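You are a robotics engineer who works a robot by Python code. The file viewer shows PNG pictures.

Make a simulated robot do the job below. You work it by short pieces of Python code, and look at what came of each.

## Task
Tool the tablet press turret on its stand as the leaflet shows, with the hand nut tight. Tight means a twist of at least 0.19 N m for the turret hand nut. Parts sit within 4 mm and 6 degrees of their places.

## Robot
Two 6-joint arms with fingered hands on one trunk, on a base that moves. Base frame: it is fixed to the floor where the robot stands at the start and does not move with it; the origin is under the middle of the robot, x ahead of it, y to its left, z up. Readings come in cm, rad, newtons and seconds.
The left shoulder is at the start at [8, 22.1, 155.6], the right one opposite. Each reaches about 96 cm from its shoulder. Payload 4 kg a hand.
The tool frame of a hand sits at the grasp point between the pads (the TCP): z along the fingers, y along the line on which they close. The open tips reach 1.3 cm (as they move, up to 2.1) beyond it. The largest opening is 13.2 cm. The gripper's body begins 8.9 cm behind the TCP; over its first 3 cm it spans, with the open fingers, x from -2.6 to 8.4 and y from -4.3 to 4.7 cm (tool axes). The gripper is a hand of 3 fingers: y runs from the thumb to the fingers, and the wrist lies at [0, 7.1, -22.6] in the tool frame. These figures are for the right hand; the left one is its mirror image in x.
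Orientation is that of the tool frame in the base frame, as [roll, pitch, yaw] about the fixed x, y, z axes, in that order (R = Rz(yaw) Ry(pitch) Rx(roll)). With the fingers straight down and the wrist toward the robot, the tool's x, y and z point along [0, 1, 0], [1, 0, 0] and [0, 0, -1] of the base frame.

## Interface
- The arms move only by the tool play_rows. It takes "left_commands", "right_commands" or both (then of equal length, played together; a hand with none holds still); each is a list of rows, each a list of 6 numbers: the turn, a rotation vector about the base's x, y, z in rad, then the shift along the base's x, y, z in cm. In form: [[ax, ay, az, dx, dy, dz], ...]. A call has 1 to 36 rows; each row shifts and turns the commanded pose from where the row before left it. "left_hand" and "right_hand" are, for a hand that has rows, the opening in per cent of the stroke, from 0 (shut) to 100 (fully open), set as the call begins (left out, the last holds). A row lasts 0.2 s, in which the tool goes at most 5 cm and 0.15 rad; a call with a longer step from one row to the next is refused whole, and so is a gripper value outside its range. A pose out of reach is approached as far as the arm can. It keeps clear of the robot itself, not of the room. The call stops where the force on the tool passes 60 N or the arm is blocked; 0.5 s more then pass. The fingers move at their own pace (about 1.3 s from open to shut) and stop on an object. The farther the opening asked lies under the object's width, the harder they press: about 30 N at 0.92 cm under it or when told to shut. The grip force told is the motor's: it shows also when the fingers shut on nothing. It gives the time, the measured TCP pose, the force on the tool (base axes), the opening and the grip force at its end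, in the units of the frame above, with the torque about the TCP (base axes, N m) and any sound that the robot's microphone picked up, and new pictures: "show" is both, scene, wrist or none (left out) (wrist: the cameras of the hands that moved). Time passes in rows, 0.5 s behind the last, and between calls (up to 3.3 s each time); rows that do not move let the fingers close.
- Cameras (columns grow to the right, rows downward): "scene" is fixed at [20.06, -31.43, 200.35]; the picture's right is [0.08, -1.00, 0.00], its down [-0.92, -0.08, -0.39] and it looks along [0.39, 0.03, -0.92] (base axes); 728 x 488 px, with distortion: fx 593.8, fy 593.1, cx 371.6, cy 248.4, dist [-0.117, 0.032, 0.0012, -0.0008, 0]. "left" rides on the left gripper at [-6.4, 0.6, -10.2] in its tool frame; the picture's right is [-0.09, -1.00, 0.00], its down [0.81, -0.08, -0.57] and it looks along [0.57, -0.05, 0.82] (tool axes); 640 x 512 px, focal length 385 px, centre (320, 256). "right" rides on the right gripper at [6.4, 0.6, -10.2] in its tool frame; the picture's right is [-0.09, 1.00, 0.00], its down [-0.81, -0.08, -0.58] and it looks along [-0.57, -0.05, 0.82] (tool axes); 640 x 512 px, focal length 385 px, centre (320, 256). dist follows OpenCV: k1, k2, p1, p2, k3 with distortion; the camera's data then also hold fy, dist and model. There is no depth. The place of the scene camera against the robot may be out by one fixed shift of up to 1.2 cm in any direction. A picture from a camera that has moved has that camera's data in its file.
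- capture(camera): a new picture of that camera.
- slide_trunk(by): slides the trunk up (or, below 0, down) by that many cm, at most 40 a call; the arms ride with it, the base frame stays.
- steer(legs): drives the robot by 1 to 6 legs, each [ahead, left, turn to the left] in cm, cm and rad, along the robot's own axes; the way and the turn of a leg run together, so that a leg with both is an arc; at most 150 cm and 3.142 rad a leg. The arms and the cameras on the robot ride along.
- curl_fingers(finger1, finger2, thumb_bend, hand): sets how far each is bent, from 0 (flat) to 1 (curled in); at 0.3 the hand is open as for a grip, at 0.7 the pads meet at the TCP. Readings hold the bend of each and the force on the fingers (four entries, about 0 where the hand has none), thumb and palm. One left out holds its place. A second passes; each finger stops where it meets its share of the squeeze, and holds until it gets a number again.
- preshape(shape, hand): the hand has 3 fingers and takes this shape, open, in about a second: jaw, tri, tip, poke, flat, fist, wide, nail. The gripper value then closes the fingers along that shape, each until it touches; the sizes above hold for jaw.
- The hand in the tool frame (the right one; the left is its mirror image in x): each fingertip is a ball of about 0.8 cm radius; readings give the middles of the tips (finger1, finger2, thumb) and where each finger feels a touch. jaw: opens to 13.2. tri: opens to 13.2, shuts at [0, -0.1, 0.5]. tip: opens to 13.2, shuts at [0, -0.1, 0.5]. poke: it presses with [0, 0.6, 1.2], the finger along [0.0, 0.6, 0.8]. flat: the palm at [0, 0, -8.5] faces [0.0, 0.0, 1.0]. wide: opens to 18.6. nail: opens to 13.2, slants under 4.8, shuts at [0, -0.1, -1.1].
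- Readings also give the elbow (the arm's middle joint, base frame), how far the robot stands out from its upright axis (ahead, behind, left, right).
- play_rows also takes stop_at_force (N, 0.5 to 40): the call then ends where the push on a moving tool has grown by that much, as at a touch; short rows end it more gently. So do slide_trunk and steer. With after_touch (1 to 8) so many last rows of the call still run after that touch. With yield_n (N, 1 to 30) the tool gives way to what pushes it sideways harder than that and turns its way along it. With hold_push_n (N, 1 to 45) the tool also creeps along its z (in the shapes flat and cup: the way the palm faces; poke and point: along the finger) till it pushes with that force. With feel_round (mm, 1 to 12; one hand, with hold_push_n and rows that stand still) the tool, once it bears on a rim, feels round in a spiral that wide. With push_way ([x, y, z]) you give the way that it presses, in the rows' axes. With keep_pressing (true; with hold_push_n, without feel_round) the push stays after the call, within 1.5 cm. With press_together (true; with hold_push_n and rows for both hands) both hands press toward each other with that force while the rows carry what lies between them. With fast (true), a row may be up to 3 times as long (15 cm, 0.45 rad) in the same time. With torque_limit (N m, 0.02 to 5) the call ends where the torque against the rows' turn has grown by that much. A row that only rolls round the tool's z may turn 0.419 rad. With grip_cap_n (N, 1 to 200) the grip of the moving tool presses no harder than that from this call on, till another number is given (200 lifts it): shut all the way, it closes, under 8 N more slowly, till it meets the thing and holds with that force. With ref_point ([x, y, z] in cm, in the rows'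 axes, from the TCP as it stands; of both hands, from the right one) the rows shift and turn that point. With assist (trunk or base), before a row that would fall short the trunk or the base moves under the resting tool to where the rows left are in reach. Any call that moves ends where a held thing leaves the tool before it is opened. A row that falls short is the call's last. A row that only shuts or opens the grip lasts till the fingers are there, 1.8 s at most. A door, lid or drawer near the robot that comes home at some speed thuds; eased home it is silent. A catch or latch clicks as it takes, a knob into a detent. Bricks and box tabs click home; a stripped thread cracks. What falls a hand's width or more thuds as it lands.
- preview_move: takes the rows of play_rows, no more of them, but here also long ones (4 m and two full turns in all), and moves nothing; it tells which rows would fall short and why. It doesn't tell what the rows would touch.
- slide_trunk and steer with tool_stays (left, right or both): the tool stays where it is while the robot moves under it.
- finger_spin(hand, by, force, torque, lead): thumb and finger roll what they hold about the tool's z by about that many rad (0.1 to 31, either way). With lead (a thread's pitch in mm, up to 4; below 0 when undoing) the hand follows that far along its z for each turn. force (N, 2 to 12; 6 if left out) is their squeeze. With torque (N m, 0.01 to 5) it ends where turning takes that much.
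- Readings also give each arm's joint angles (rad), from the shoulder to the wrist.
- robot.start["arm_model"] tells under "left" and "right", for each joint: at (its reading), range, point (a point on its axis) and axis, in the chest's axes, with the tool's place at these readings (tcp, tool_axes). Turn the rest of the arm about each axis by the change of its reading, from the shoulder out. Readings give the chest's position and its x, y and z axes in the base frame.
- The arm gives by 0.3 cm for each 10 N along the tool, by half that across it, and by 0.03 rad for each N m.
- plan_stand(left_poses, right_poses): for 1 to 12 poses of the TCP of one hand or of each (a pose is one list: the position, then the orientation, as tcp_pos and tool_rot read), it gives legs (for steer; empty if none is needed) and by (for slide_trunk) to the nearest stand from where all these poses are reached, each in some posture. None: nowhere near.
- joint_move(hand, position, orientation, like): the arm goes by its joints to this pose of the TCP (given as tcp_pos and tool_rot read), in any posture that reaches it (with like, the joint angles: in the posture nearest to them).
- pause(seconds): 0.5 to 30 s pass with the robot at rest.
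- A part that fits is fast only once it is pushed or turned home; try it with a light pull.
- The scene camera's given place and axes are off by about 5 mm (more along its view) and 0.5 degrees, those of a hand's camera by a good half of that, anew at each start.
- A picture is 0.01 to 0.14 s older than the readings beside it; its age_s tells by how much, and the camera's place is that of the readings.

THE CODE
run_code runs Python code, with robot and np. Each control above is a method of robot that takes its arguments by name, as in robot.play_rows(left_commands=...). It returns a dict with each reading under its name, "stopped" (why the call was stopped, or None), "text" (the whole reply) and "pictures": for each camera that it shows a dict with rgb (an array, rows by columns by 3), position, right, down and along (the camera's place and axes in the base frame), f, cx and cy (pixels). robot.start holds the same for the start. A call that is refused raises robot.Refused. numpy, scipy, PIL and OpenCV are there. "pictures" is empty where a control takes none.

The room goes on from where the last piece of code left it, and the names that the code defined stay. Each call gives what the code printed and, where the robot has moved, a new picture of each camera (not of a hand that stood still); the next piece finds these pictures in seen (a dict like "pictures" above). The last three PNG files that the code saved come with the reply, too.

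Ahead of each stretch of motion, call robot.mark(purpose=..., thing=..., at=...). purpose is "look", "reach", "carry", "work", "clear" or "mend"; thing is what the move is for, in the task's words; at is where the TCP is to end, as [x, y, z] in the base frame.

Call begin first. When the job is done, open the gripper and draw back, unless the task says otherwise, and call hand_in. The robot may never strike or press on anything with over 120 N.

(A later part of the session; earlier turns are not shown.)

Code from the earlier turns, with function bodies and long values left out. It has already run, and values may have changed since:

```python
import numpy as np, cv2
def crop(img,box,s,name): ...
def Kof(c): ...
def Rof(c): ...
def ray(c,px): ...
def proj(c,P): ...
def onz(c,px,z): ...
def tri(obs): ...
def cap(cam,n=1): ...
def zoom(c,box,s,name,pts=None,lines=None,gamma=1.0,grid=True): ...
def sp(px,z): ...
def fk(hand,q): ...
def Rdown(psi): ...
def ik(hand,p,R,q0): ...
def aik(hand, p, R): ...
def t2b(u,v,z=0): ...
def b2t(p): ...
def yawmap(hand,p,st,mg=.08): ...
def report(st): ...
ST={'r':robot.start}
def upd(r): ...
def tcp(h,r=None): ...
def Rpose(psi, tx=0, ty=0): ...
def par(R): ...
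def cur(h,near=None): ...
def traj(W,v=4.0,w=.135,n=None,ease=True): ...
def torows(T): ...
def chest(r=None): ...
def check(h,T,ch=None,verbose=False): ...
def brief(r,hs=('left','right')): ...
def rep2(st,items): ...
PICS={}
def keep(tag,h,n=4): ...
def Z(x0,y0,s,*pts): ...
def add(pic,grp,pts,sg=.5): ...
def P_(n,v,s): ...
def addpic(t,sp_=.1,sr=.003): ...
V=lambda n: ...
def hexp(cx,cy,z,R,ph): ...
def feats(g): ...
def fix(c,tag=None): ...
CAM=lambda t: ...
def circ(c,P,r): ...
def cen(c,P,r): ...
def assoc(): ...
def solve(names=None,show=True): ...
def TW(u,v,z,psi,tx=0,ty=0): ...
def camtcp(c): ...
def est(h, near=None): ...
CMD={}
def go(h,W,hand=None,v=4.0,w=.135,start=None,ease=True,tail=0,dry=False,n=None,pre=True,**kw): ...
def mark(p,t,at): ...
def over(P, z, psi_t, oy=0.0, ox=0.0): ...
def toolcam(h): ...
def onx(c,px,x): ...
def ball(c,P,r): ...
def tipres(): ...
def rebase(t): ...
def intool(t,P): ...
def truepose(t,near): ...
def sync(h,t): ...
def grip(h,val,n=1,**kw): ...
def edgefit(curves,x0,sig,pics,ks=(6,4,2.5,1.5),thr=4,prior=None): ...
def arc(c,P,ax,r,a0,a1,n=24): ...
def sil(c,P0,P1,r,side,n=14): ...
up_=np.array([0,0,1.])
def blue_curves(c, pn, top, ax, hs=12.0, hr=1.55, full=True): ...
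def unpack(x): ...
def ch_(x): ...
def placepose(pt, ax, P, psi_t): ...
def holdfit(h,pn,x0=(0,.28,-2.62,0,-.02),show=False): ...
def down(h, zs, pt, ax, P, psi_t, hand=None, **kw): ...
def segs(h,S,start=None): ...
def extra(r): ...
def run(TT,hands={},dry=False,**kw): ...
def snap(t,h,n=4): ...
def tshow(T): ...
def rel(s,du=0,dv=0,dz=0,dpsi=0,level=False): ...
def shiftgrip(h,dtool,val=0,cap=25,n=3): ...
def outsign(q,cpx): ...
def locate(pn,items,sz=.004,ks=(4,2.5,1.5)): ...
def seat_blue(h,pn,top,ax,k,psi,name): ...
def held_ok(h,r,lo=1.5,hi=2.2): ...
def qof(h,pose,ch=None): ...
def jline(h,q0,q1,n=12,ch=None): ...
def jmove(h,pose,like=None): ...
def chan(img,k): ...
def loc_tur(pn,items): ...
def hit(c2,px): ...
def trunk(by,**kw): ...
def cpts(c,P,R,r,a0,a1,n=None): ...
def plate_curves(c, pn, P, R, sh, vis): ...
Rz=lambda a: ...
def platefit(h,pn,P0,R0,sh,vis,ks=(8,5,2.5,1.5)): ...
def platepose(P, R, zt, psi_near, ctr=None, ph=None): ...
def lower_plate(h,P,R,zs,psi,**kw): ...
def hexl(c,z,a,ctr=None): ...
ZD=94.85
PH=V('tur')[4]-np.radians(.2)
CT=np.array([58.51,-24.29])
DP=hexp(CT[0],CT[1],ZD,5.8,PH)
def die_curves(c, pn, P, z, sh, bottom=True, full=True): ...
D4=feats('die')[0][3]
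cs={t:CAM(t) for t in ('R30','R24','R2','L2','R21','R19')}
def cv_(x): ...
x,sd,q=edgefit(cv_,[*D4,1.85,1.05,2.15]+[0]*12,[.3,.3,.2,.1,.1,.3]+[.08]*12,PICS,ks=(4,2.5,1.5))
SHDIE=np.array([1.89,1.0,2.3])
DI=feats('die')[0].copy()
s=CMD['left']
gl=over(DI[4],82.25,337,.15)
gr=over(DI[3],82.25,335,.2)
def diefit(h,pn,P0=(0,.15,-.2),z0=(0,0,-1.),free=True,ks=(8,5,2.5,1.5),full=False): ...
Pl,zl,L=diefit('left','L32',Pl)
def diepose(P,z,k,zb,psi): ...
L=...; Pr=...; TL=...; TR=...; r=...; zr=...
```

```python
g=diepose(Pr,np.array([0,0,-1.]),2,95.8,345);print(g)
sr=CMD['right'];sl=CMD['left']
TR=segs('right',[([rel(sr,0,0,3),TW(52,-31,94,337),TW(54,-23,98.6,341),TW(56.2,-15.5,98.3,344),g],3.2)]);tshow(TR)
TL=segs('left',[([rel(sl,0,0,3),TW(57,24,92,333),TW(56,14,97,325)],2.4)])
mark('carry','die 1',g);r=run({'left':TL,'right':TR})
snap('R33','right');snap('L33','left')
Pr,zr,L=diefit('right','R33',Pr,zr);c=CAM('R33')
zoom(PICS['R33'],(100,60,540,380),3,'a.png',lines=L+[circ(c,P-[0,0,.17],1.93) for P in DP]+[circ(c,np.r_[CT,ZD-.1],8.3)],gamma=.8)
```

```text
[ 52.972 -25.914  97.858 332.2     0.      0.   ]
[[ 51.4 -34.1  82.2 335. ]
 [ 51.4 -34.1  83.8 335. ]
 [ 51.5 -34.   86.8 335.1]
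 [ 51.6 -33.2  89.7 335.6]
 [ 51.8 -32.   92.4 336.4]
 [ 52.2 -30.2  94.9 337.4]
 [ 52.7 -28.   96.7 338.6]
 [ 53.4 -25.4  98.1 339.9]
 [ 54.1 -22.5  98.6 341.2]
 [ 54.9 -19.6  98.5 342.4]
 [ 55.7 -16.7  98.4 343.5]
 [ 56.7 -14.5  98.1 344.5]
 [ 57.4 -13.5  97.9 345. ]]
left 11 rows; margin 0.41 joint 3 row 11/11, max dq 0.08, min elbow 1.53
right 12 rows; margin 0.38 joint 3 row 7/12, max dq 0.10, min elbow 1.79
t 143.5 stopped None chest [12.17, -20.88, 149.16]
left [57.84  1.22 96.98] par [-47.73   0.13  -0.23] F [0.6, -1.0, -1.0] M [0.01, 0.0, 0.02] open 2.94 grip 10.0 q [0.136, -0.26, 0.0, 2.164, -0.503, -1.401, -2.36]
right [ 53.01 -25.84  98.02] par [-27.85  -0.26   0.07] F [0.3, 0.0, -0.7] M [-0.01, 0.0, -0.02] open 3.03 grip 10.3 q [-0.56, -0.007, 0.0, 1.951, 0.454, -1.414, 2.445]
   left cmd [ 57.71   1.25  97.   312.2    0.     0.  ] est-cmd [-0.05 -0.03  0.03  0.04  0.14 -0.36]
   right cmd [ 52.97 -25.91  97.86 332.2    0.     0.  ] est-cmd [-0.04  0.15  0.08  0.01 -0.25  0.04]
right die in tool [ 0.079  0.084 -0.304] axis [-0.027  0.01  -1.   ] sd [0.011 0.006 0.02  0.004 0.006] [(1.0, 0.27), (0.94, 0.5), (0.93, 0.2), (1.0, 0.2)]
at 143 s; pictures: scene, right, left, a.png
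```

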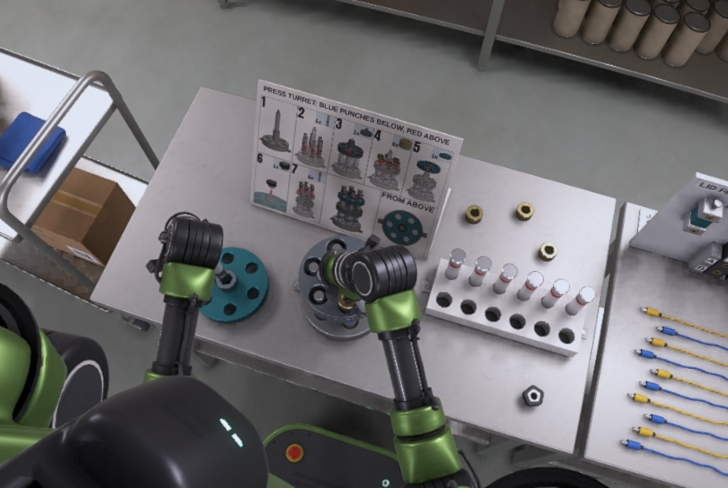

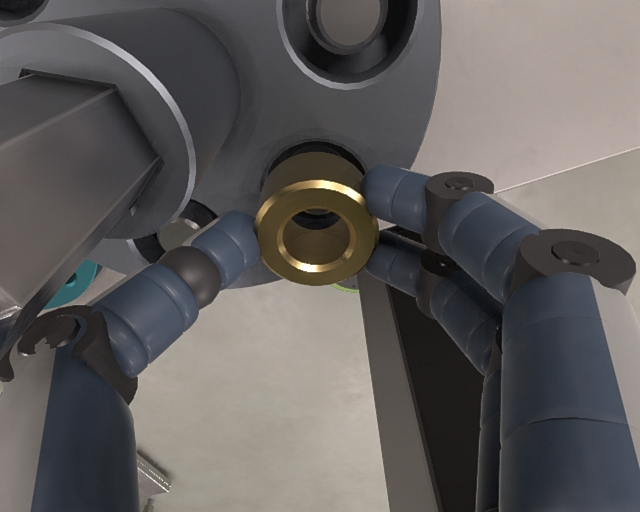

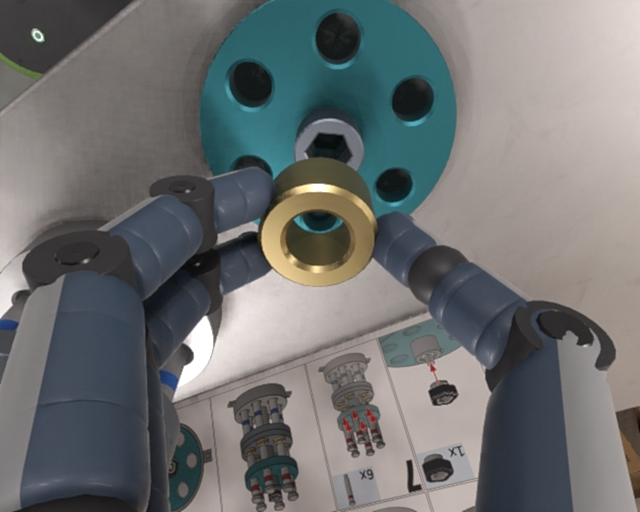

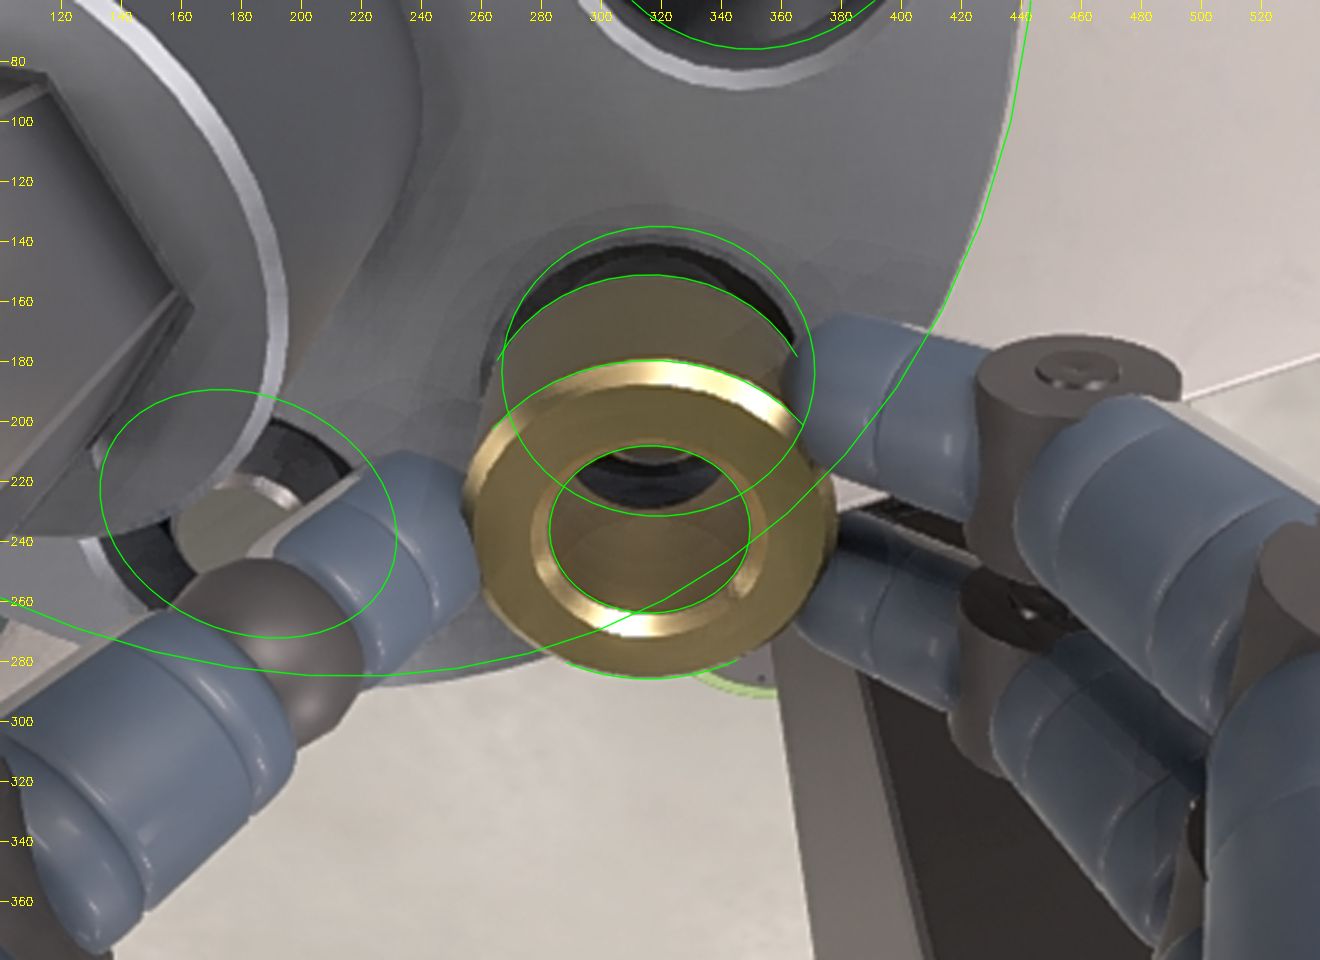

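```python
d17=np.array([0,0,.17])
def loc_dt(pn,holes,rim=[],hub=[],sz=.1,ks=(9,5,2.5,1.5)):
    it=[(DP[k]-d17,1.93,a0,a1,'l',1) for k,a0,a1 in holes]+[(np.r_[CT,ZD-.1],8.3,a0,a1,'y') for a0,a1 in rim]+[(np.r_[CT,ZD+5.6],2.09,a0,a1,'y') for a0,a1 in hub]
    return locate(pn,it,sz=sz,ks=ks)
c=CAM('R33')
for a in range(-180,180,30): print(a,arc(c,np.r_[CT,ZD],up_,8.3,a,a+1,2)[0].round(),arc(c,np.r_[CT,ZD+5.6],up_,2.09,a,a+1,2)[0].round(),arc(c,DP[3],up_,1.93,a,a+1,2)[0].round())
```

```text
-180 [ -1. 195.] [ 15. 184.] [415.  27.]
-150 [106. 263.] [ 66. 218.] [422. -15.]
-120 [210. 286.] [117. 230.] [410. -56.]
-90 [306. 268.] [162. 220.] [380. -83.]
-60 [387. 205.] [192. 189.] [341. -86.]
-30 [440.  89.] [198. 140.] [307. -62.]
0 [431. -86.] [174.  81.] [287. -23.]
30 [ 315. -286.] [119.  30.] [288.  20.]
60 [  98. -395.] [49.  7.] [304.  54.]
90 [ -94. -311.] [-9. 25.] [332.  74.]
120 [-149. -113.] [-34.  74.] [364.  75.]
150 [-97.  70.] [-22. 133.] [394.  59.]
at 143 s; pictures: none, as the robot has not moved
```

```python
L=loc_dt('R33',[(3,30,175),(2,-45,45)],rim=[(-50,-12),(-118,-102)],hub=[(-75,25)])
Pr,zr,L2_=diefit('right','R32',(0.04,.08,-.24),free=False)
zoom(PICS['R33'],(60,0,480,310),3,'a.png',lines=L+L2_,gamma=.8)
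print(truepose('R33',332),CMD['right'])
```

```text
locate [ 0.112 -0.197 -0.036] [(1.0, 0.13), (1.0, 0.26), (0.75, 0.13), (1.0, 0.25), (1.0, 0.26)]
right die in tool [ 0.039  0.076 -0.241] axis [-0.  0. -1.] sd [0.011 0.006 0.02  0.001 0.001] [(0.95, 0.49), (1.0, 0.5), (0.86, 0.24), (0.94, 0.25)]
[ 53.04  -25.961  97.899 332.214  -0.247   0.038] [ 52.972 -25.914  97.858 332.2     0.      0.   ]
at 143 s; pictures: a.png
```

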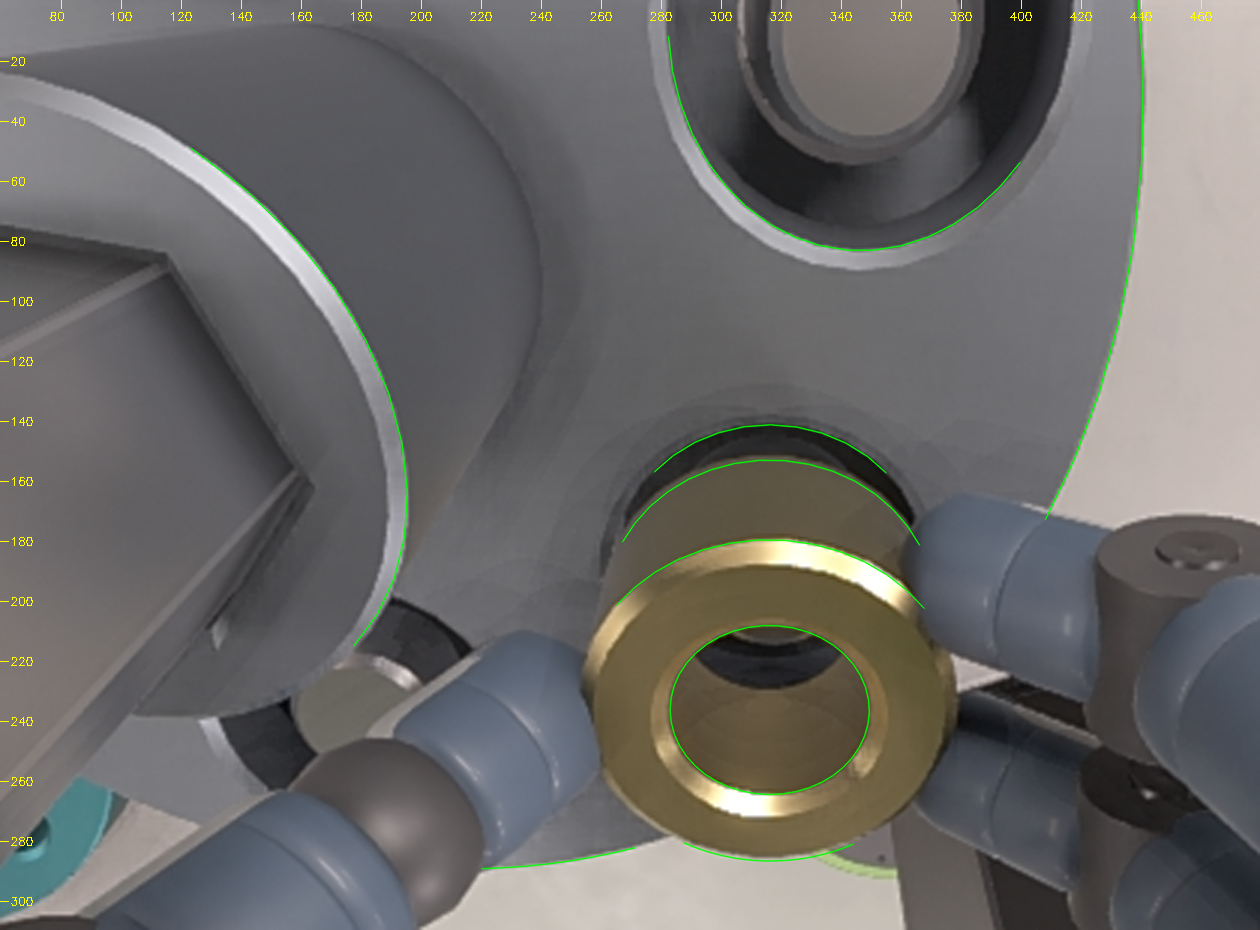

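```python
def seat_die(h,pn,P,z,k,psi,name,zend=94.22):
    sync(h,pn);pt=P-z*2.3;s=CMD[h];print('die bottom now',s[:3]+Rpose(*s[3:])@pt,'pocket',DP[k])
    mark('carry',name,placepose(pt,-z,np.r_[DP[k][:2],zend],psi))
    r=down(h,[95.5,95.2,94.95,94.7,94.5,94.35,zend],pt,-z,DP[k],psi,stop_at_force=5)
    return r
r=seat_die('right','R33',Pr,zr,2,345,'die 1')
snap('R34','right');P_34,z34,L=diefit('right','R34',Pr,zr)
zoom(PICS['R34'],(200,110,440,320),5,'a.png',gamma=.7)
```

```text
sync [ 0.07 -0.05  0.04  0.01 -0.25  0.04]
die bottom now [ 53.037 -26.055  95.84 ] pocket [ 52.969 -26.003  94.85 ]
margin 0.58 joint 6 row 1/7, max dq 0.01, min elbow 1.91
t 145.3 stopped None chest [12.16, -20.88, 149.16]
right [ 53.07 -25.89  96.46] par [-27.85   0.32   0.16] F [-0.2, 1.3, -2.2] M [0.04, -0.03, -0.01] open 3.03 grip 9.7 q [-0.555, -0.021, 0.0, 1.918, 0.469, -1.368, 2.419]
  est-cmd [-0.09  0.02  0.08  0.02  0.35  0.18] point at [ 52.874 -25.967  94.303]
right die in tool [ 0.058  0.072 -0.265] axis [-0.016  0.028 -0.999] sd [0.013 0.006 0.024 0.005 0.008] [(0.95, 0.28), (1.0, 0.39), (1.0, 0.13), (0.88, 0.76)]
at 145 s; pictures: scene, right, a.png
```

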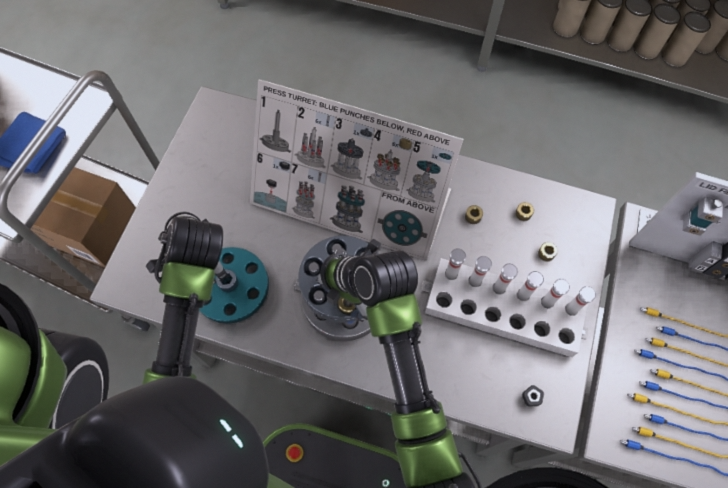

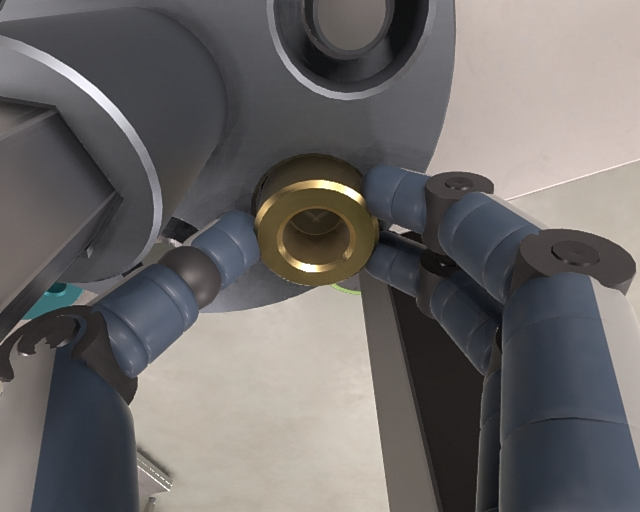

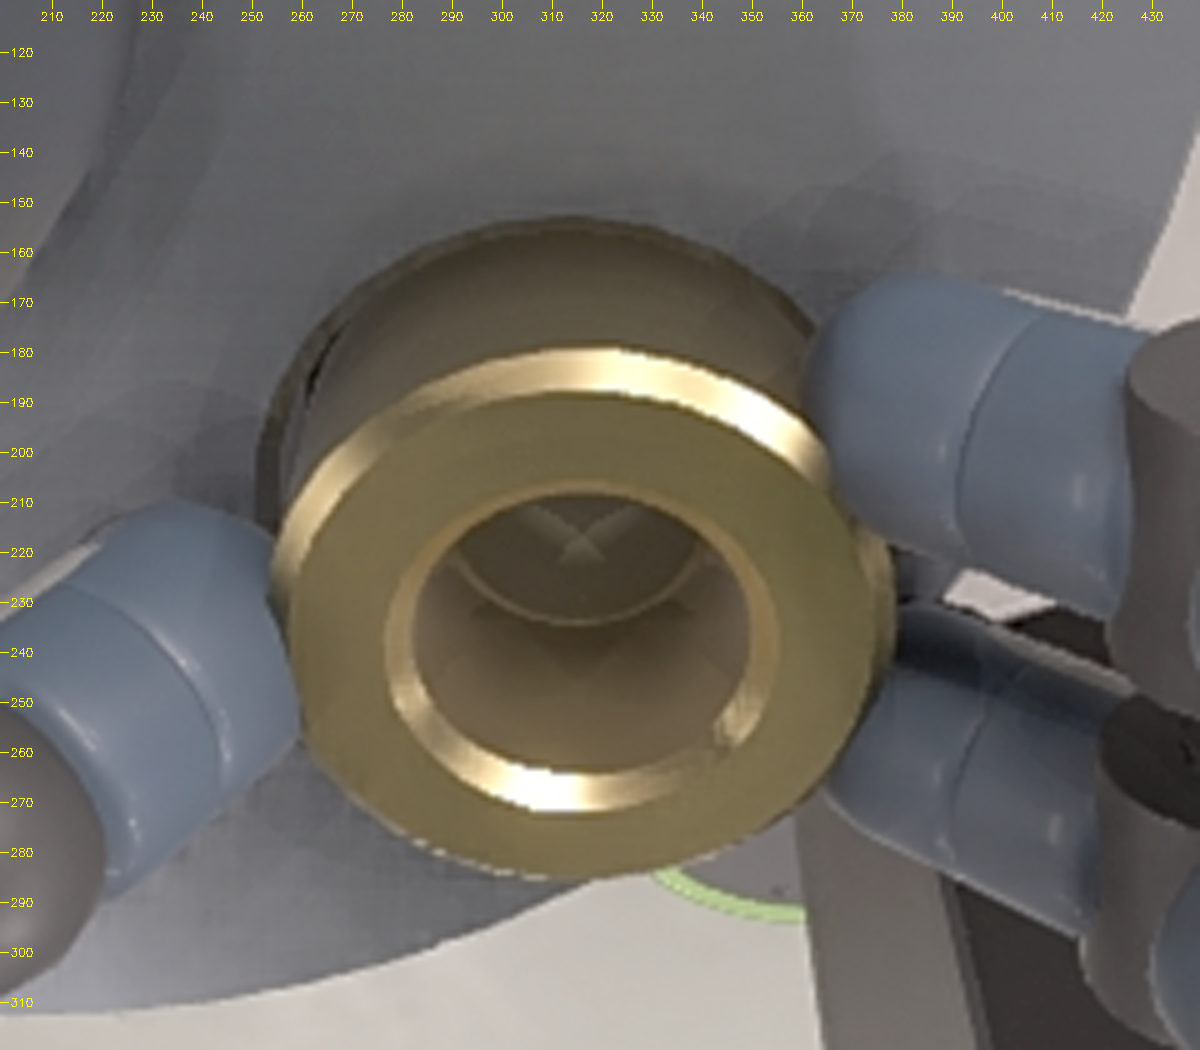

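```python
mark('clear','die 1',CMD['right']);grip('right',35)
snap('R35','right')
def dietop(h,pn,k,z0=95.6):
    c=CAM(pn)
    def cv(x):
        P=np.r_[DP[k][:2]+x[:2],x[2]];o=die_curves(c,pn,P,up_,SHDIE,bottom=False,full=False)
        Q=np.r_[DP[k][:2]+x[:2],ZD];q=arc(c,Q,up_,2.1,-40,40,12);return o+[(pn,q,'y',0)]
    x,sd,q=edgefit(cv,[0,0,z0],[.15,.15,.6],PICS,ks=(10,6,3,1.5));print('die top',x,sd,q);return x,[k[1] for k in cv(x)]
x,L=dietop('right','R35',2);zoom(PICS['R35'],(200,110,440,320),5,'a.png',gamma=.7,lines=L)
```

```text
t 146.4 stopped None chest [12.15, -20.88, 149.16]
right [ 52.99 -25.97  96.29] par [-27.85   0.26   0.06] F [-0.6, -0.6, 0.0] M [-0.01, -0.03, -0.01] open 4.58 grip 0.1 q [-0.555, -0.021, 0.0, 1.915, 0.469, -1.367, 2.419]
  tips [[1.21, 3.12, 0.52], [-1.2, 3.13, 0.53], [0.03, -3.23, 0.4]] ff [0.0, 0.0, 0.0, 0.0, 0.1, 0.0]
die top [-0.029  0.096 95.607] [0.007 0.007 0.015] [(1.0, 0.5), (1.0, 0.02), (1.0, 0.75), (1.0, 0.49)]
at 146 s; pictures: scene, right, a.png
```

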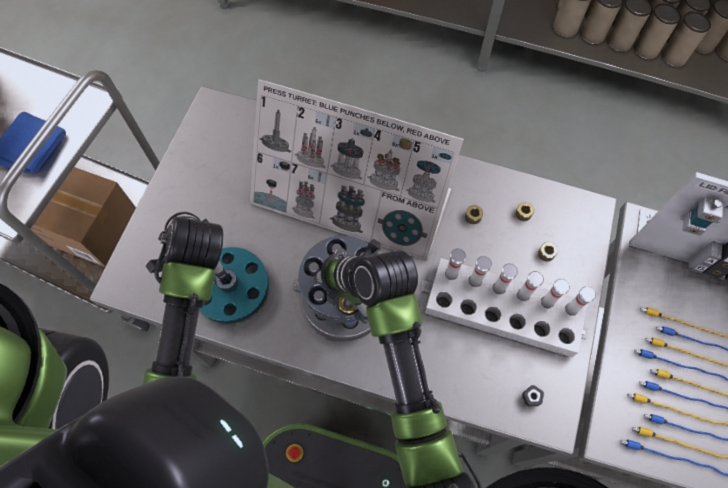

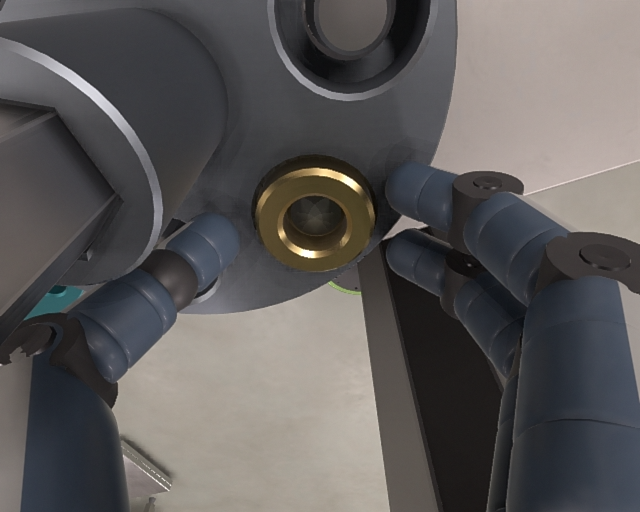

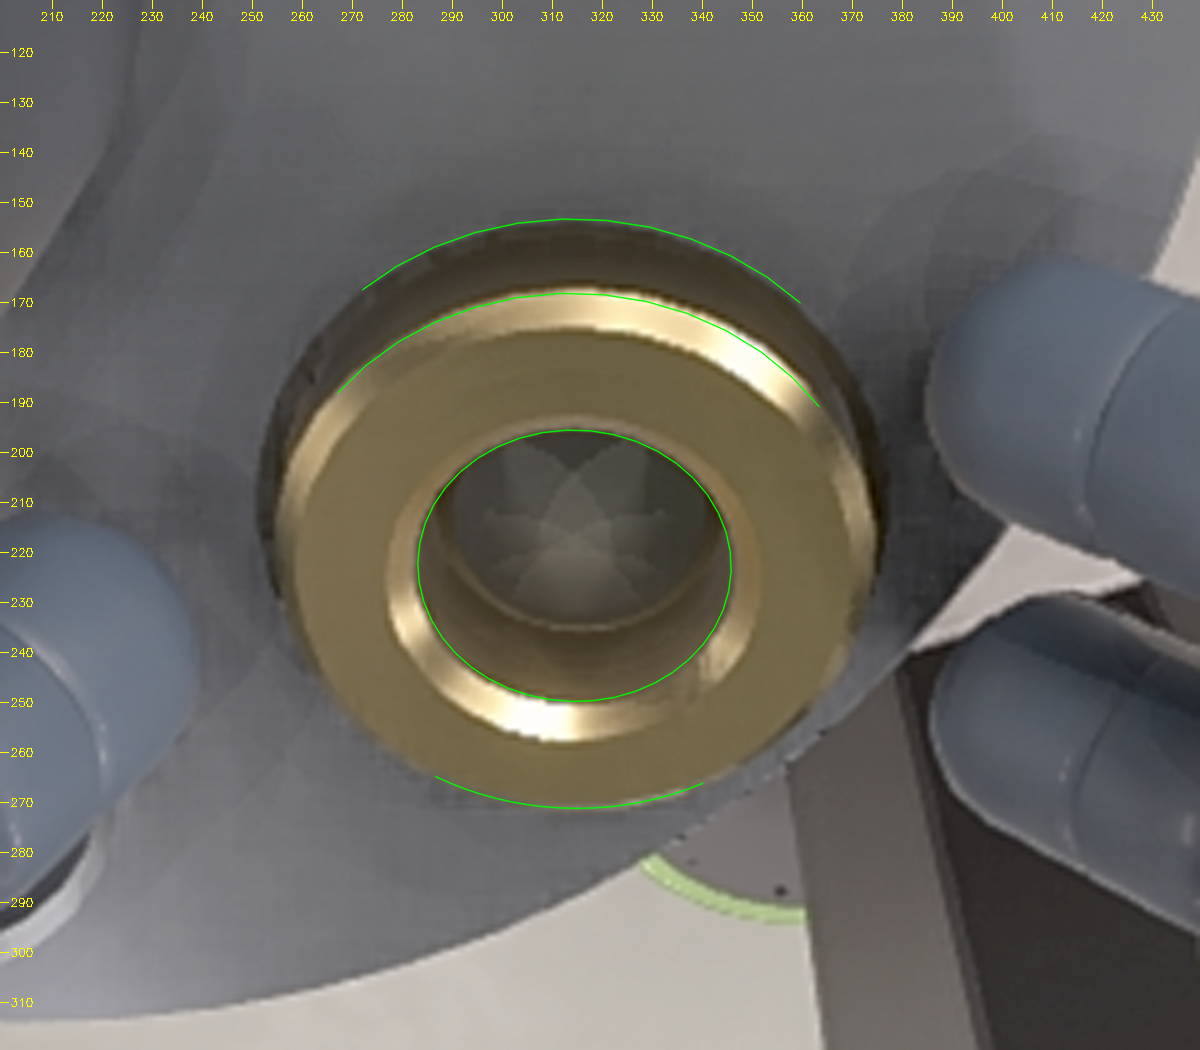

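```python
Pl,zl,L=diefit('left','L32',(0.03,.09,-.17),free=False)
s=CMD['right'];g=diepose(Pl,zl,0,95.8,276)
TR=segs('right',[([rel(s,-.3,-.2,1.8),rel(s,-1.3,-4,3.3),TW(62,-28,102,330),TW(82,-35.5,103,305)],3.8)])
TL=segs('left',[([TW(59.5,5,98.6,300),g],2.2)]);TL=np.r_[np.repeat(TL[:1],max(0,len(TR)-len(TL)+1),0),TL]
mark('carry','die 2',g);r=run({'left':TL,'right':TR},{'right':42})
snap('L36','left');snap('R36','right');c=CAM('L36')
zoom(PICS['L36'],(80,40,560,400),3,'a.png',lines=[circ(c,P-[0,0,.17],1.93) for P in DP]+[circ(c,np.r_[CT,ZD-.1],8.3),circ(c,np.r_[CT,ZD+5.6],2.09)],gamma=.8)
```

```text
left die in tool [ 0.03   0.094 -0.166] axis [ 0. -0. -1.] sd [0.012 0.005 0.02  0.001 0.001] [(1.0, 0.25), (1.0, 0.24), (0.93, 0.51), (0.94, 0.02)]
left 13 rows; margin 0.26 joint 6 row 13/13, max dq 0.05, min elbow 2.05
right 12 rows; margin 0.43 joint 5 row 5/12, max dq 0.12, min elbow 1.52
t 150.1 stopped None chest [12.42, -21.09, 149.19]
left [ 59.91 -18.66  97.95] par [-96.77   0.07   0.14] F [-0.2, 0.0, -1.7] M [-0.03, 0.0, -0.01] open 2.94 grip 10.0 q [-0.314, -0.117, 0.0, 2.066, -0.276, -1.304, -2.74]
right [ 72.13 -52.89 103.04] par [-67.78   0.21  -0.2 ] F [-0.2, 0.5, -0.8] M [-0.01, -0.04, 0.03] open 5.54 grip 0.0 q [0.0, 0.41, 0.0, 1.55, 0.391, -1.368, 2.569]
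   left cmd [ 59.89 -18.62  97.93 263.2   -0.    -0.  ] est-cmd [-0.12 -0.1   0.13  0.01  0.11  0.1 ]
   right cmd [ 72.1  -52.78 103.   292.2    0.     0.  ] est-cmd [-0.1   0.03  0.    0.08  0.34 -0.21]
at 150 s; pictures: scene, right, left, a.png
```

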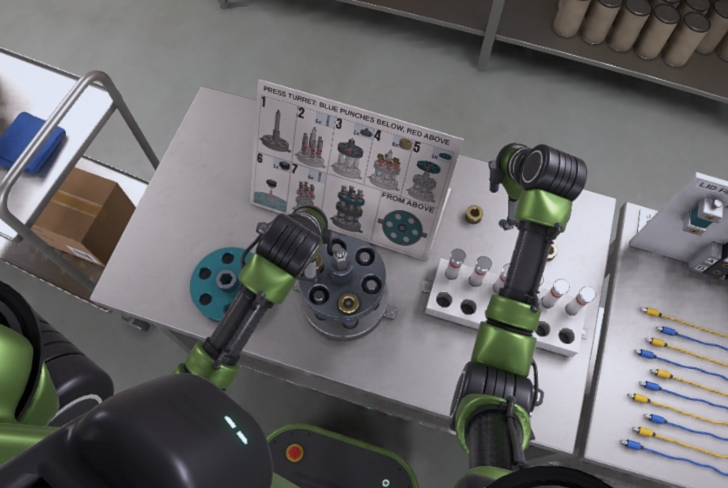

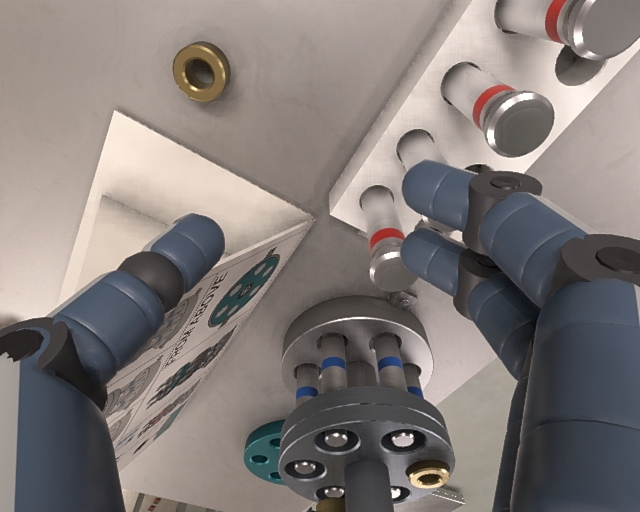

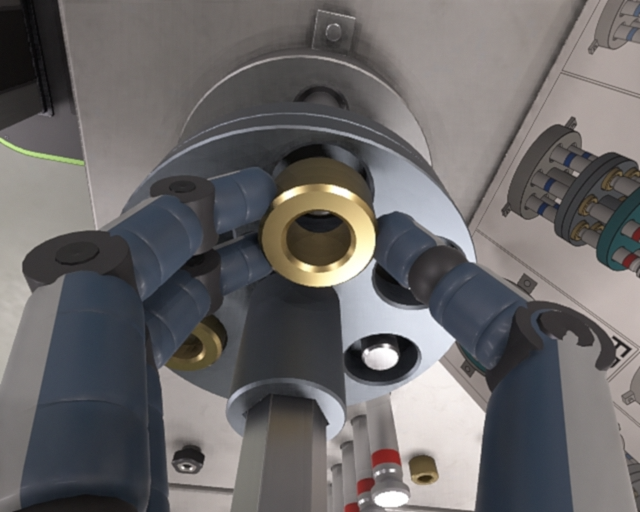

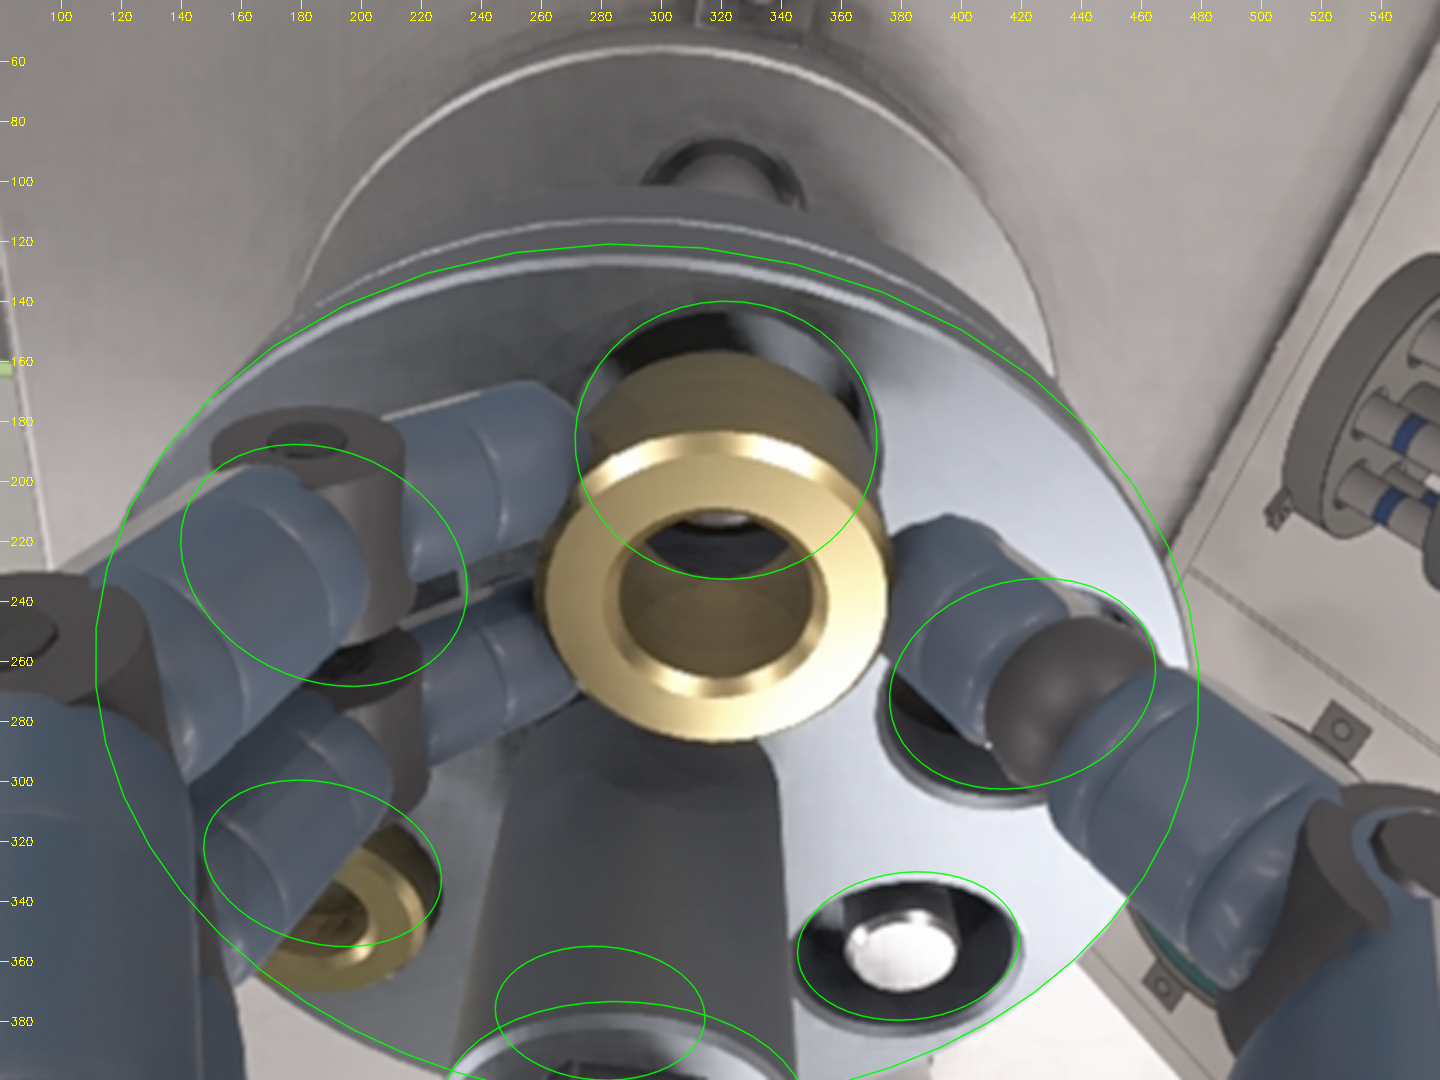

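```python
L=loc_dt('L36',[(4,-180,180),(0,-45,45)],rim=[(-35,35)],hub=[(-70,70)],ks=(6,4,2.5,1.5))
Pl2,zl2,L2_=diefit('left','L36',Pl)
zoom(PICS['L36'],(150,100,490,420),4,'a.png',lines=L+L2_,gamma=.8)
print(truepose('L36',263),CMD['left'])
```

```text
locate [ 0.083  0.115 -0.055] [(1.0, 0.33), (0.55, 0.12), (0.88, 0.22), (0.94, 0.18)]
left die in tool [-0.041  0.09  -0.266] axis [-0.003  0.013 -1.   ] sd [0.011 0.005 0.019 0.004 0.007] [(0.91, 0.19), (1.0, 0.25), (1.0, 0.14), (0.94, 0.25)]
[ 59.857 -18.604  98.012 263.212   0.104   0.095] [ 59.894 -18.616  97.934 263.2    -0.002  -0.001]
at 150 s; pictures: a.png
```

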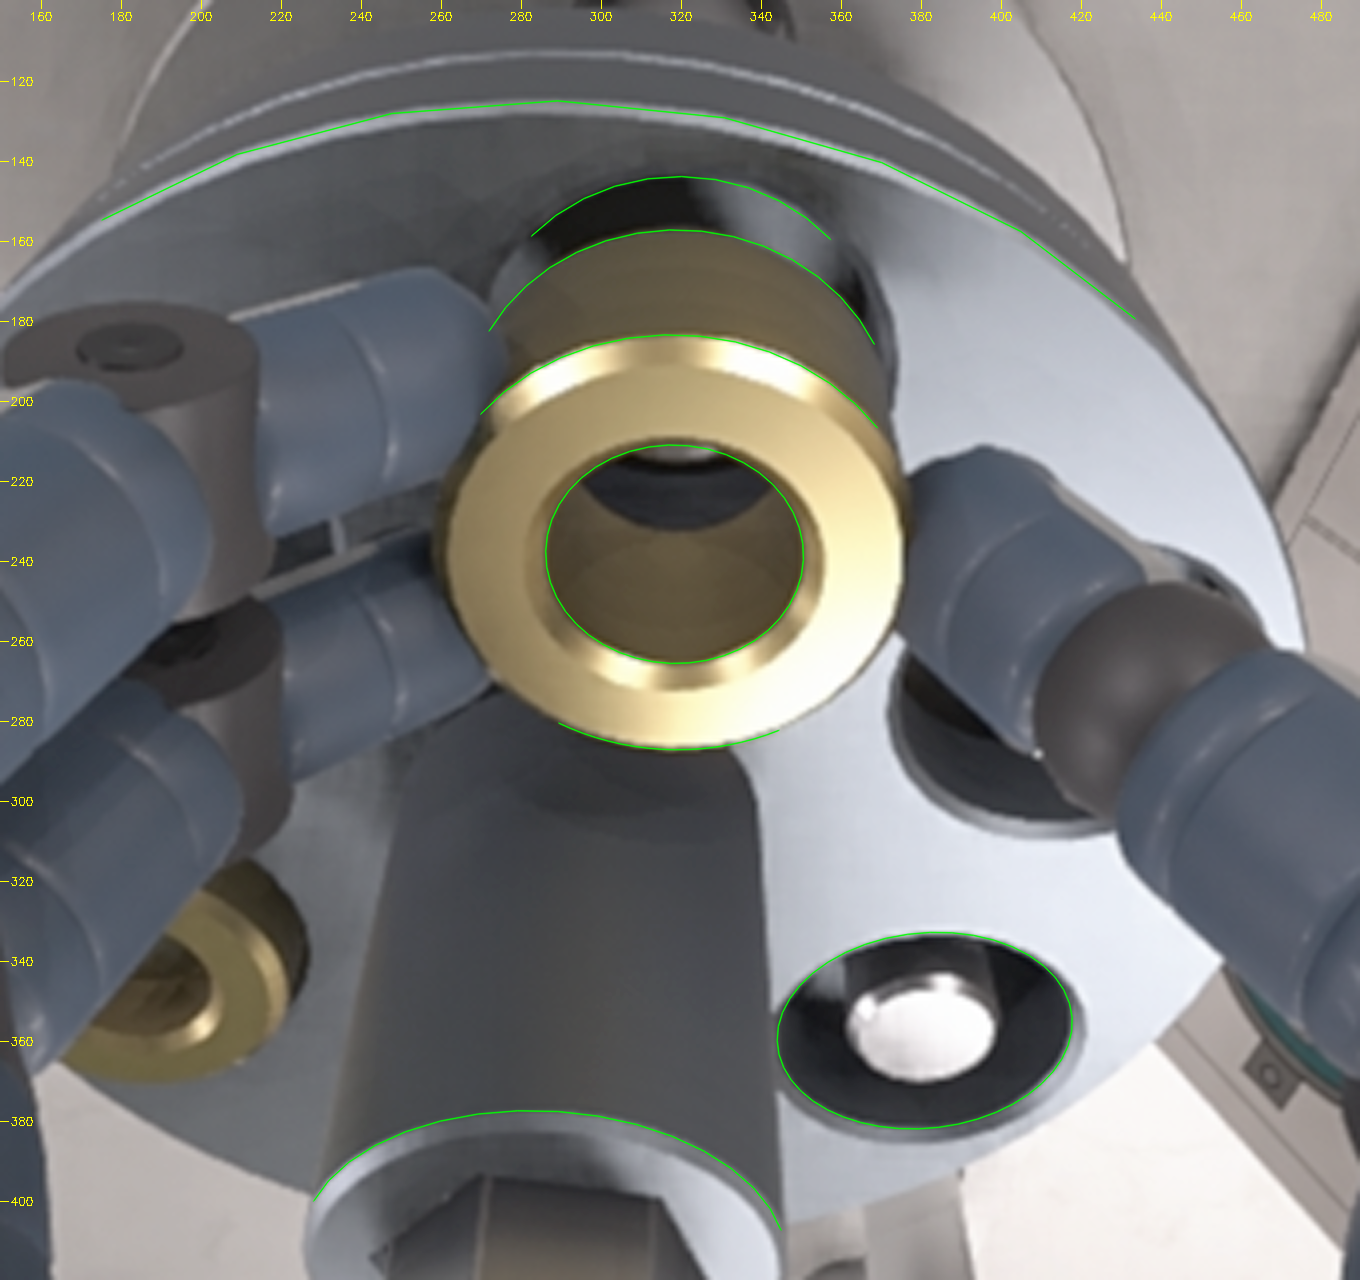

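```python
zv=np.array([0,0,-1.])
def finish_die(h,pn,P,z,k,psi,name,op=34):
    r=seat_die(h,pn,P,z,k,psi,name)
    snap(pn+'b',h);P2,z2,L=diefit(h,pn+'b',P,z)
    e=est(h);zb=(e[:3]+Rpose(*e[3:])@(P-z*2.3))[2];print('bottom',zb,'moved in hand',P2-P)
    if zb<94.5 and np.abs(P2-P).max()<.22:
        mark('clear',name,CMD[h]);grip(h,op);snap(pn+'c',h)
        x,L=dietop(h,pn+'c',k);zoom(PICS[pn+'c'],(200,110,440,320),4,'a.png',gamma=.7,lines=L);return x[2]<95.8
    zoom(PICS[pn+'b'],(200,110,440,320),4,'a.png',gamma=.7);return False
print(finish_die('left','L36',(Pl+Pl2)/2,zv,0,276,'die 2'))
```

```text
sync [-0.04  0.01  0.08  0.01  0.11  0.1 ]
die bottom now [ 59.763 -18.584  95.928] pocket [ 59.797 -18.635  94.85 ]
margin 0.27 joint 6 row 1/7, max dq 0.01, min elbow 2.02
t 151.9 stopped None chest [12.41, -21.09, 149.19]
left [ 59.92 -18.66  96.28] par [-96.77   0.07   0.14] F [0.3, 0.9, 0.2] M [0.04, 0.06, 0.02] open 2.96 grip 9.8 q [-0.314, -0.127, 0.0, 2.026, -0.279, -1.255, -2.726]
  est-cmd [ 0.01 -0.09  0.06 -0.01  0.18  0.11] point at [ 59.802 -18.717  94.283]
left die in tool [-0.053  0.082 -0.268] axis [-0.001  0.017 -1.   ] sd [0.013 0.006 0.023 0.005 0.008] [(0.93, 0.34), (1.0, 0.25), (1.0, 0.21), (0.88, 0.51)]
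bottom 94.2831967076614 moved in hand [-0.047 -0.01  -0.052]
t 153.5 stopped None chest [12.41, -21.09, 149.19]
left [ 59.98 -18.71  96.3 ] par [-96.77   0.07   0.14] F [1.3, -0.3, 0.9] M [0.01, 0.01, -0.02] open 3.73 grip 0.0 q [-0.314, -0.127, 0.0, 2.025, -0.279, -1.253, -2.724]
  tips [[-1.2, 2.47, 0.42], [1.18, 2.38, 0.38], [-0.07, -2.42, 0.18]] ff [0.0, 0.3, 0.0, 0.0, 0.6, 0.0]
die top [ 0.037 -0.074 95.658] [0.006 0.009 0.016] [(0.7, 0.33), (1.0, 0.16), (1.0, 0.44), (1.0, 0.28)]
True
at 154 s; pictures: scene, left, a.png
```

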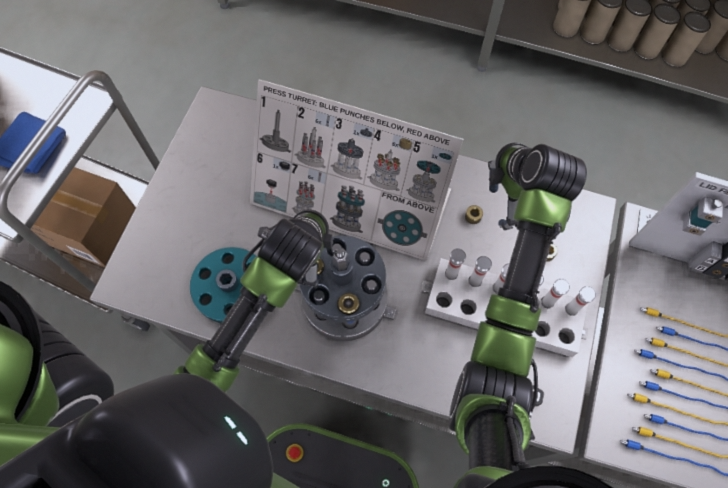

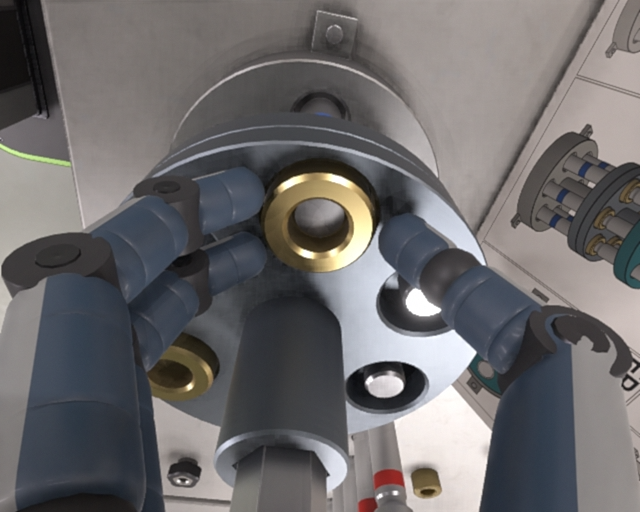

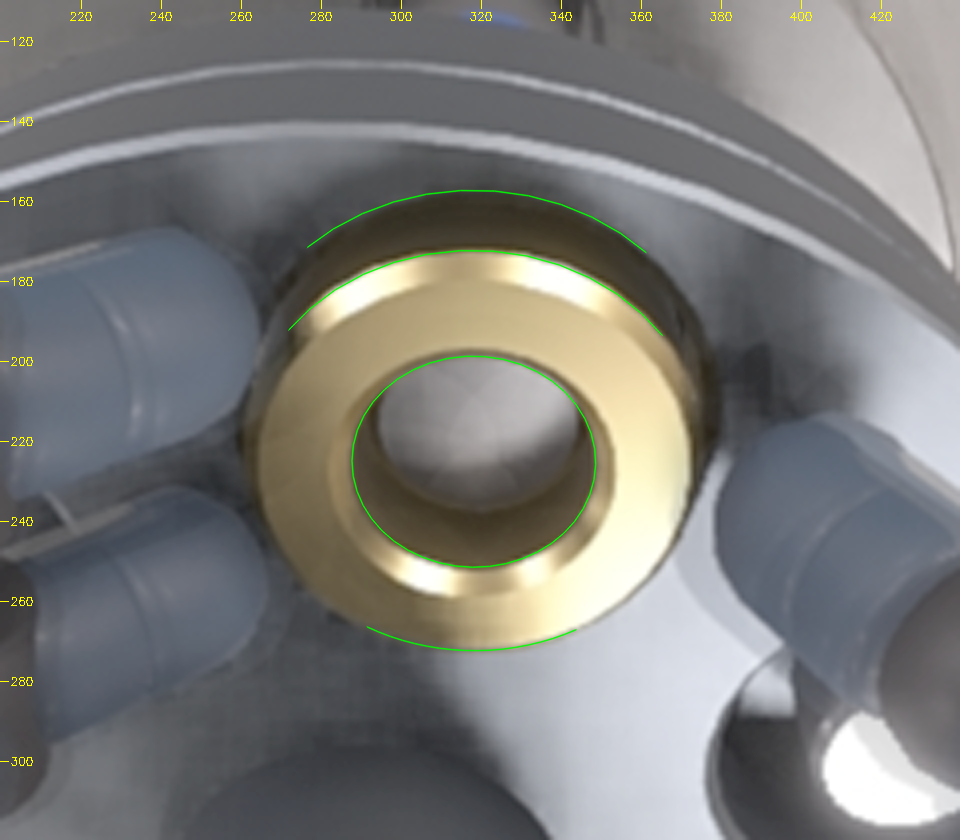

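```python
S=CAM('S0')
print('legs on floor',[b2t(onz(S,p,0)).round(1) for p in [(211,367),(216,360),(478,452)]])
print('shelf edge',tri([(CAM('L1'),(408,68)),(S,(195.5,349.5))]))
print('shelf',[b2t(onz(S,(300,388),z)).round(1) for z in (15,20,25)],[b2t(onz(CAM('L1'),(330,150),z)).round(1) for z in (15,20,25)])
print('estop',tri([(CAM('L1'),(193,8)),(CAM('R1'),(549,90)),(CAM('L0'),(498,150))]))
for z in (3,10,20,25): print(z,'base outer',[onz(CAM('L1'),p,z)[:2].round(1) for p in [(254,10),(248,45),(212,140),(244,10)]],[onz(CAM('R1'),p,z)[:2].round(1) for p in [(405,15),(450,70),(500,113)]])
print('brace',b2t(onz(CAM('R36'),(104,195),80.5)),b2t(onz(CAM('R36'),(165,222),80.5)),'foot',b2t(onz(CAM('R36'),(114,110),80.4)),b2t(onz(CAM('R12'),(277,422),80.5)))
print('board right edge',tri([(CAM('R12'),(283,512)),(CAM('R36'),(125,398))]))
print('trolley',[[b2t(onz(S,p,z)).round(0) for p in [(97,75),(160,165),(0,205),(145,185),(95,280)]] for z in (80,95)])
zoom(PICS['S1'],(0,30,220,350),4,'a.png',gamma=.8)
zoom(PICS['R36'],(40,90,340,480),3,'b.png')
```

```text
legs on floor [array([49.1, 35.8,  0. ]), array([51.8, 35.1,  0. ]), array([ 49.7, -57.7,   0. ])]
shelf edge (array([56.557, 23.229, 23.353]), [array([-0.4, -0.2]), array([-0. , -0.3])])
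shelf [array([50. ,  2.1, 15. ]), array([49.4,  1.3, 20. ]), array([48.7,  0.5, 25. ])] [array([51.2,  9.7, 15. ]), array([50., 11., 20.]), array([48.8, 12.3, 25. ])]
estop (array([14.876, 13.307, 25.442]), [array([0.2, 0. ]), array([-0.6, -0.1]), array([0.4, 0.4])])
3 base outer [array([22.5, 15.9]), array([23.9,  8.5]), array([ 23.5, -18.3]), array([20.4, 14.8])] [array([ 23., -16.]), array([23.9,  1.9]), array([22.1, 21.1])]
10 base outer [array([23.3, 16.6]), array([24.6,  9.7]), array([ 24.3, -15.3]), array([21.3, 15.6])] [array([ 23.7, -17.2]), array([24.5, -0.5]), array([22.7, 17.4])]
20 base outer [array([24.4, 17.7]), array([25.6, 11.4]), array([ 25.3, -11.1]), array([22.7, 16.8])] [array([ 24.6, -19. ]), array([25.3, -3.9]), array([23.7, 12.2])]
25 base outer [array([25. , 18.2]), array([26.1, 12.3]), array([25.8, -9. ]), array([23.3, 17.3])] [array([ 25., -20.]), array([25.7, -5.7]), array([24.2,  9.6])]
brace [ 94.345 -17.248  80.5  ] [ 88.586 -17.233  80.5  ] foot [ 95.32  -25.425  80.4  ] [ 94.868 -16.503  80.5  ]
board right edge (array([ 77.972, -40.633,  97.803]), [array([15.7, 57.3]), array([ 27.1, -62.3])])
trolley [[array([100.,  70.,  80.]), array([81., 42., 80.]), array([59., 74., 80.]), array([75., 43., 80.]), array([50., 43., 80.])], [array([91., 58., 95.]), array([74., 33., 95.]), array([55., 62., 95.]), array([69., 34., 95.]), array([47., 34., 95.])]]
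at 154 s; pictures: a.png, b.png
```

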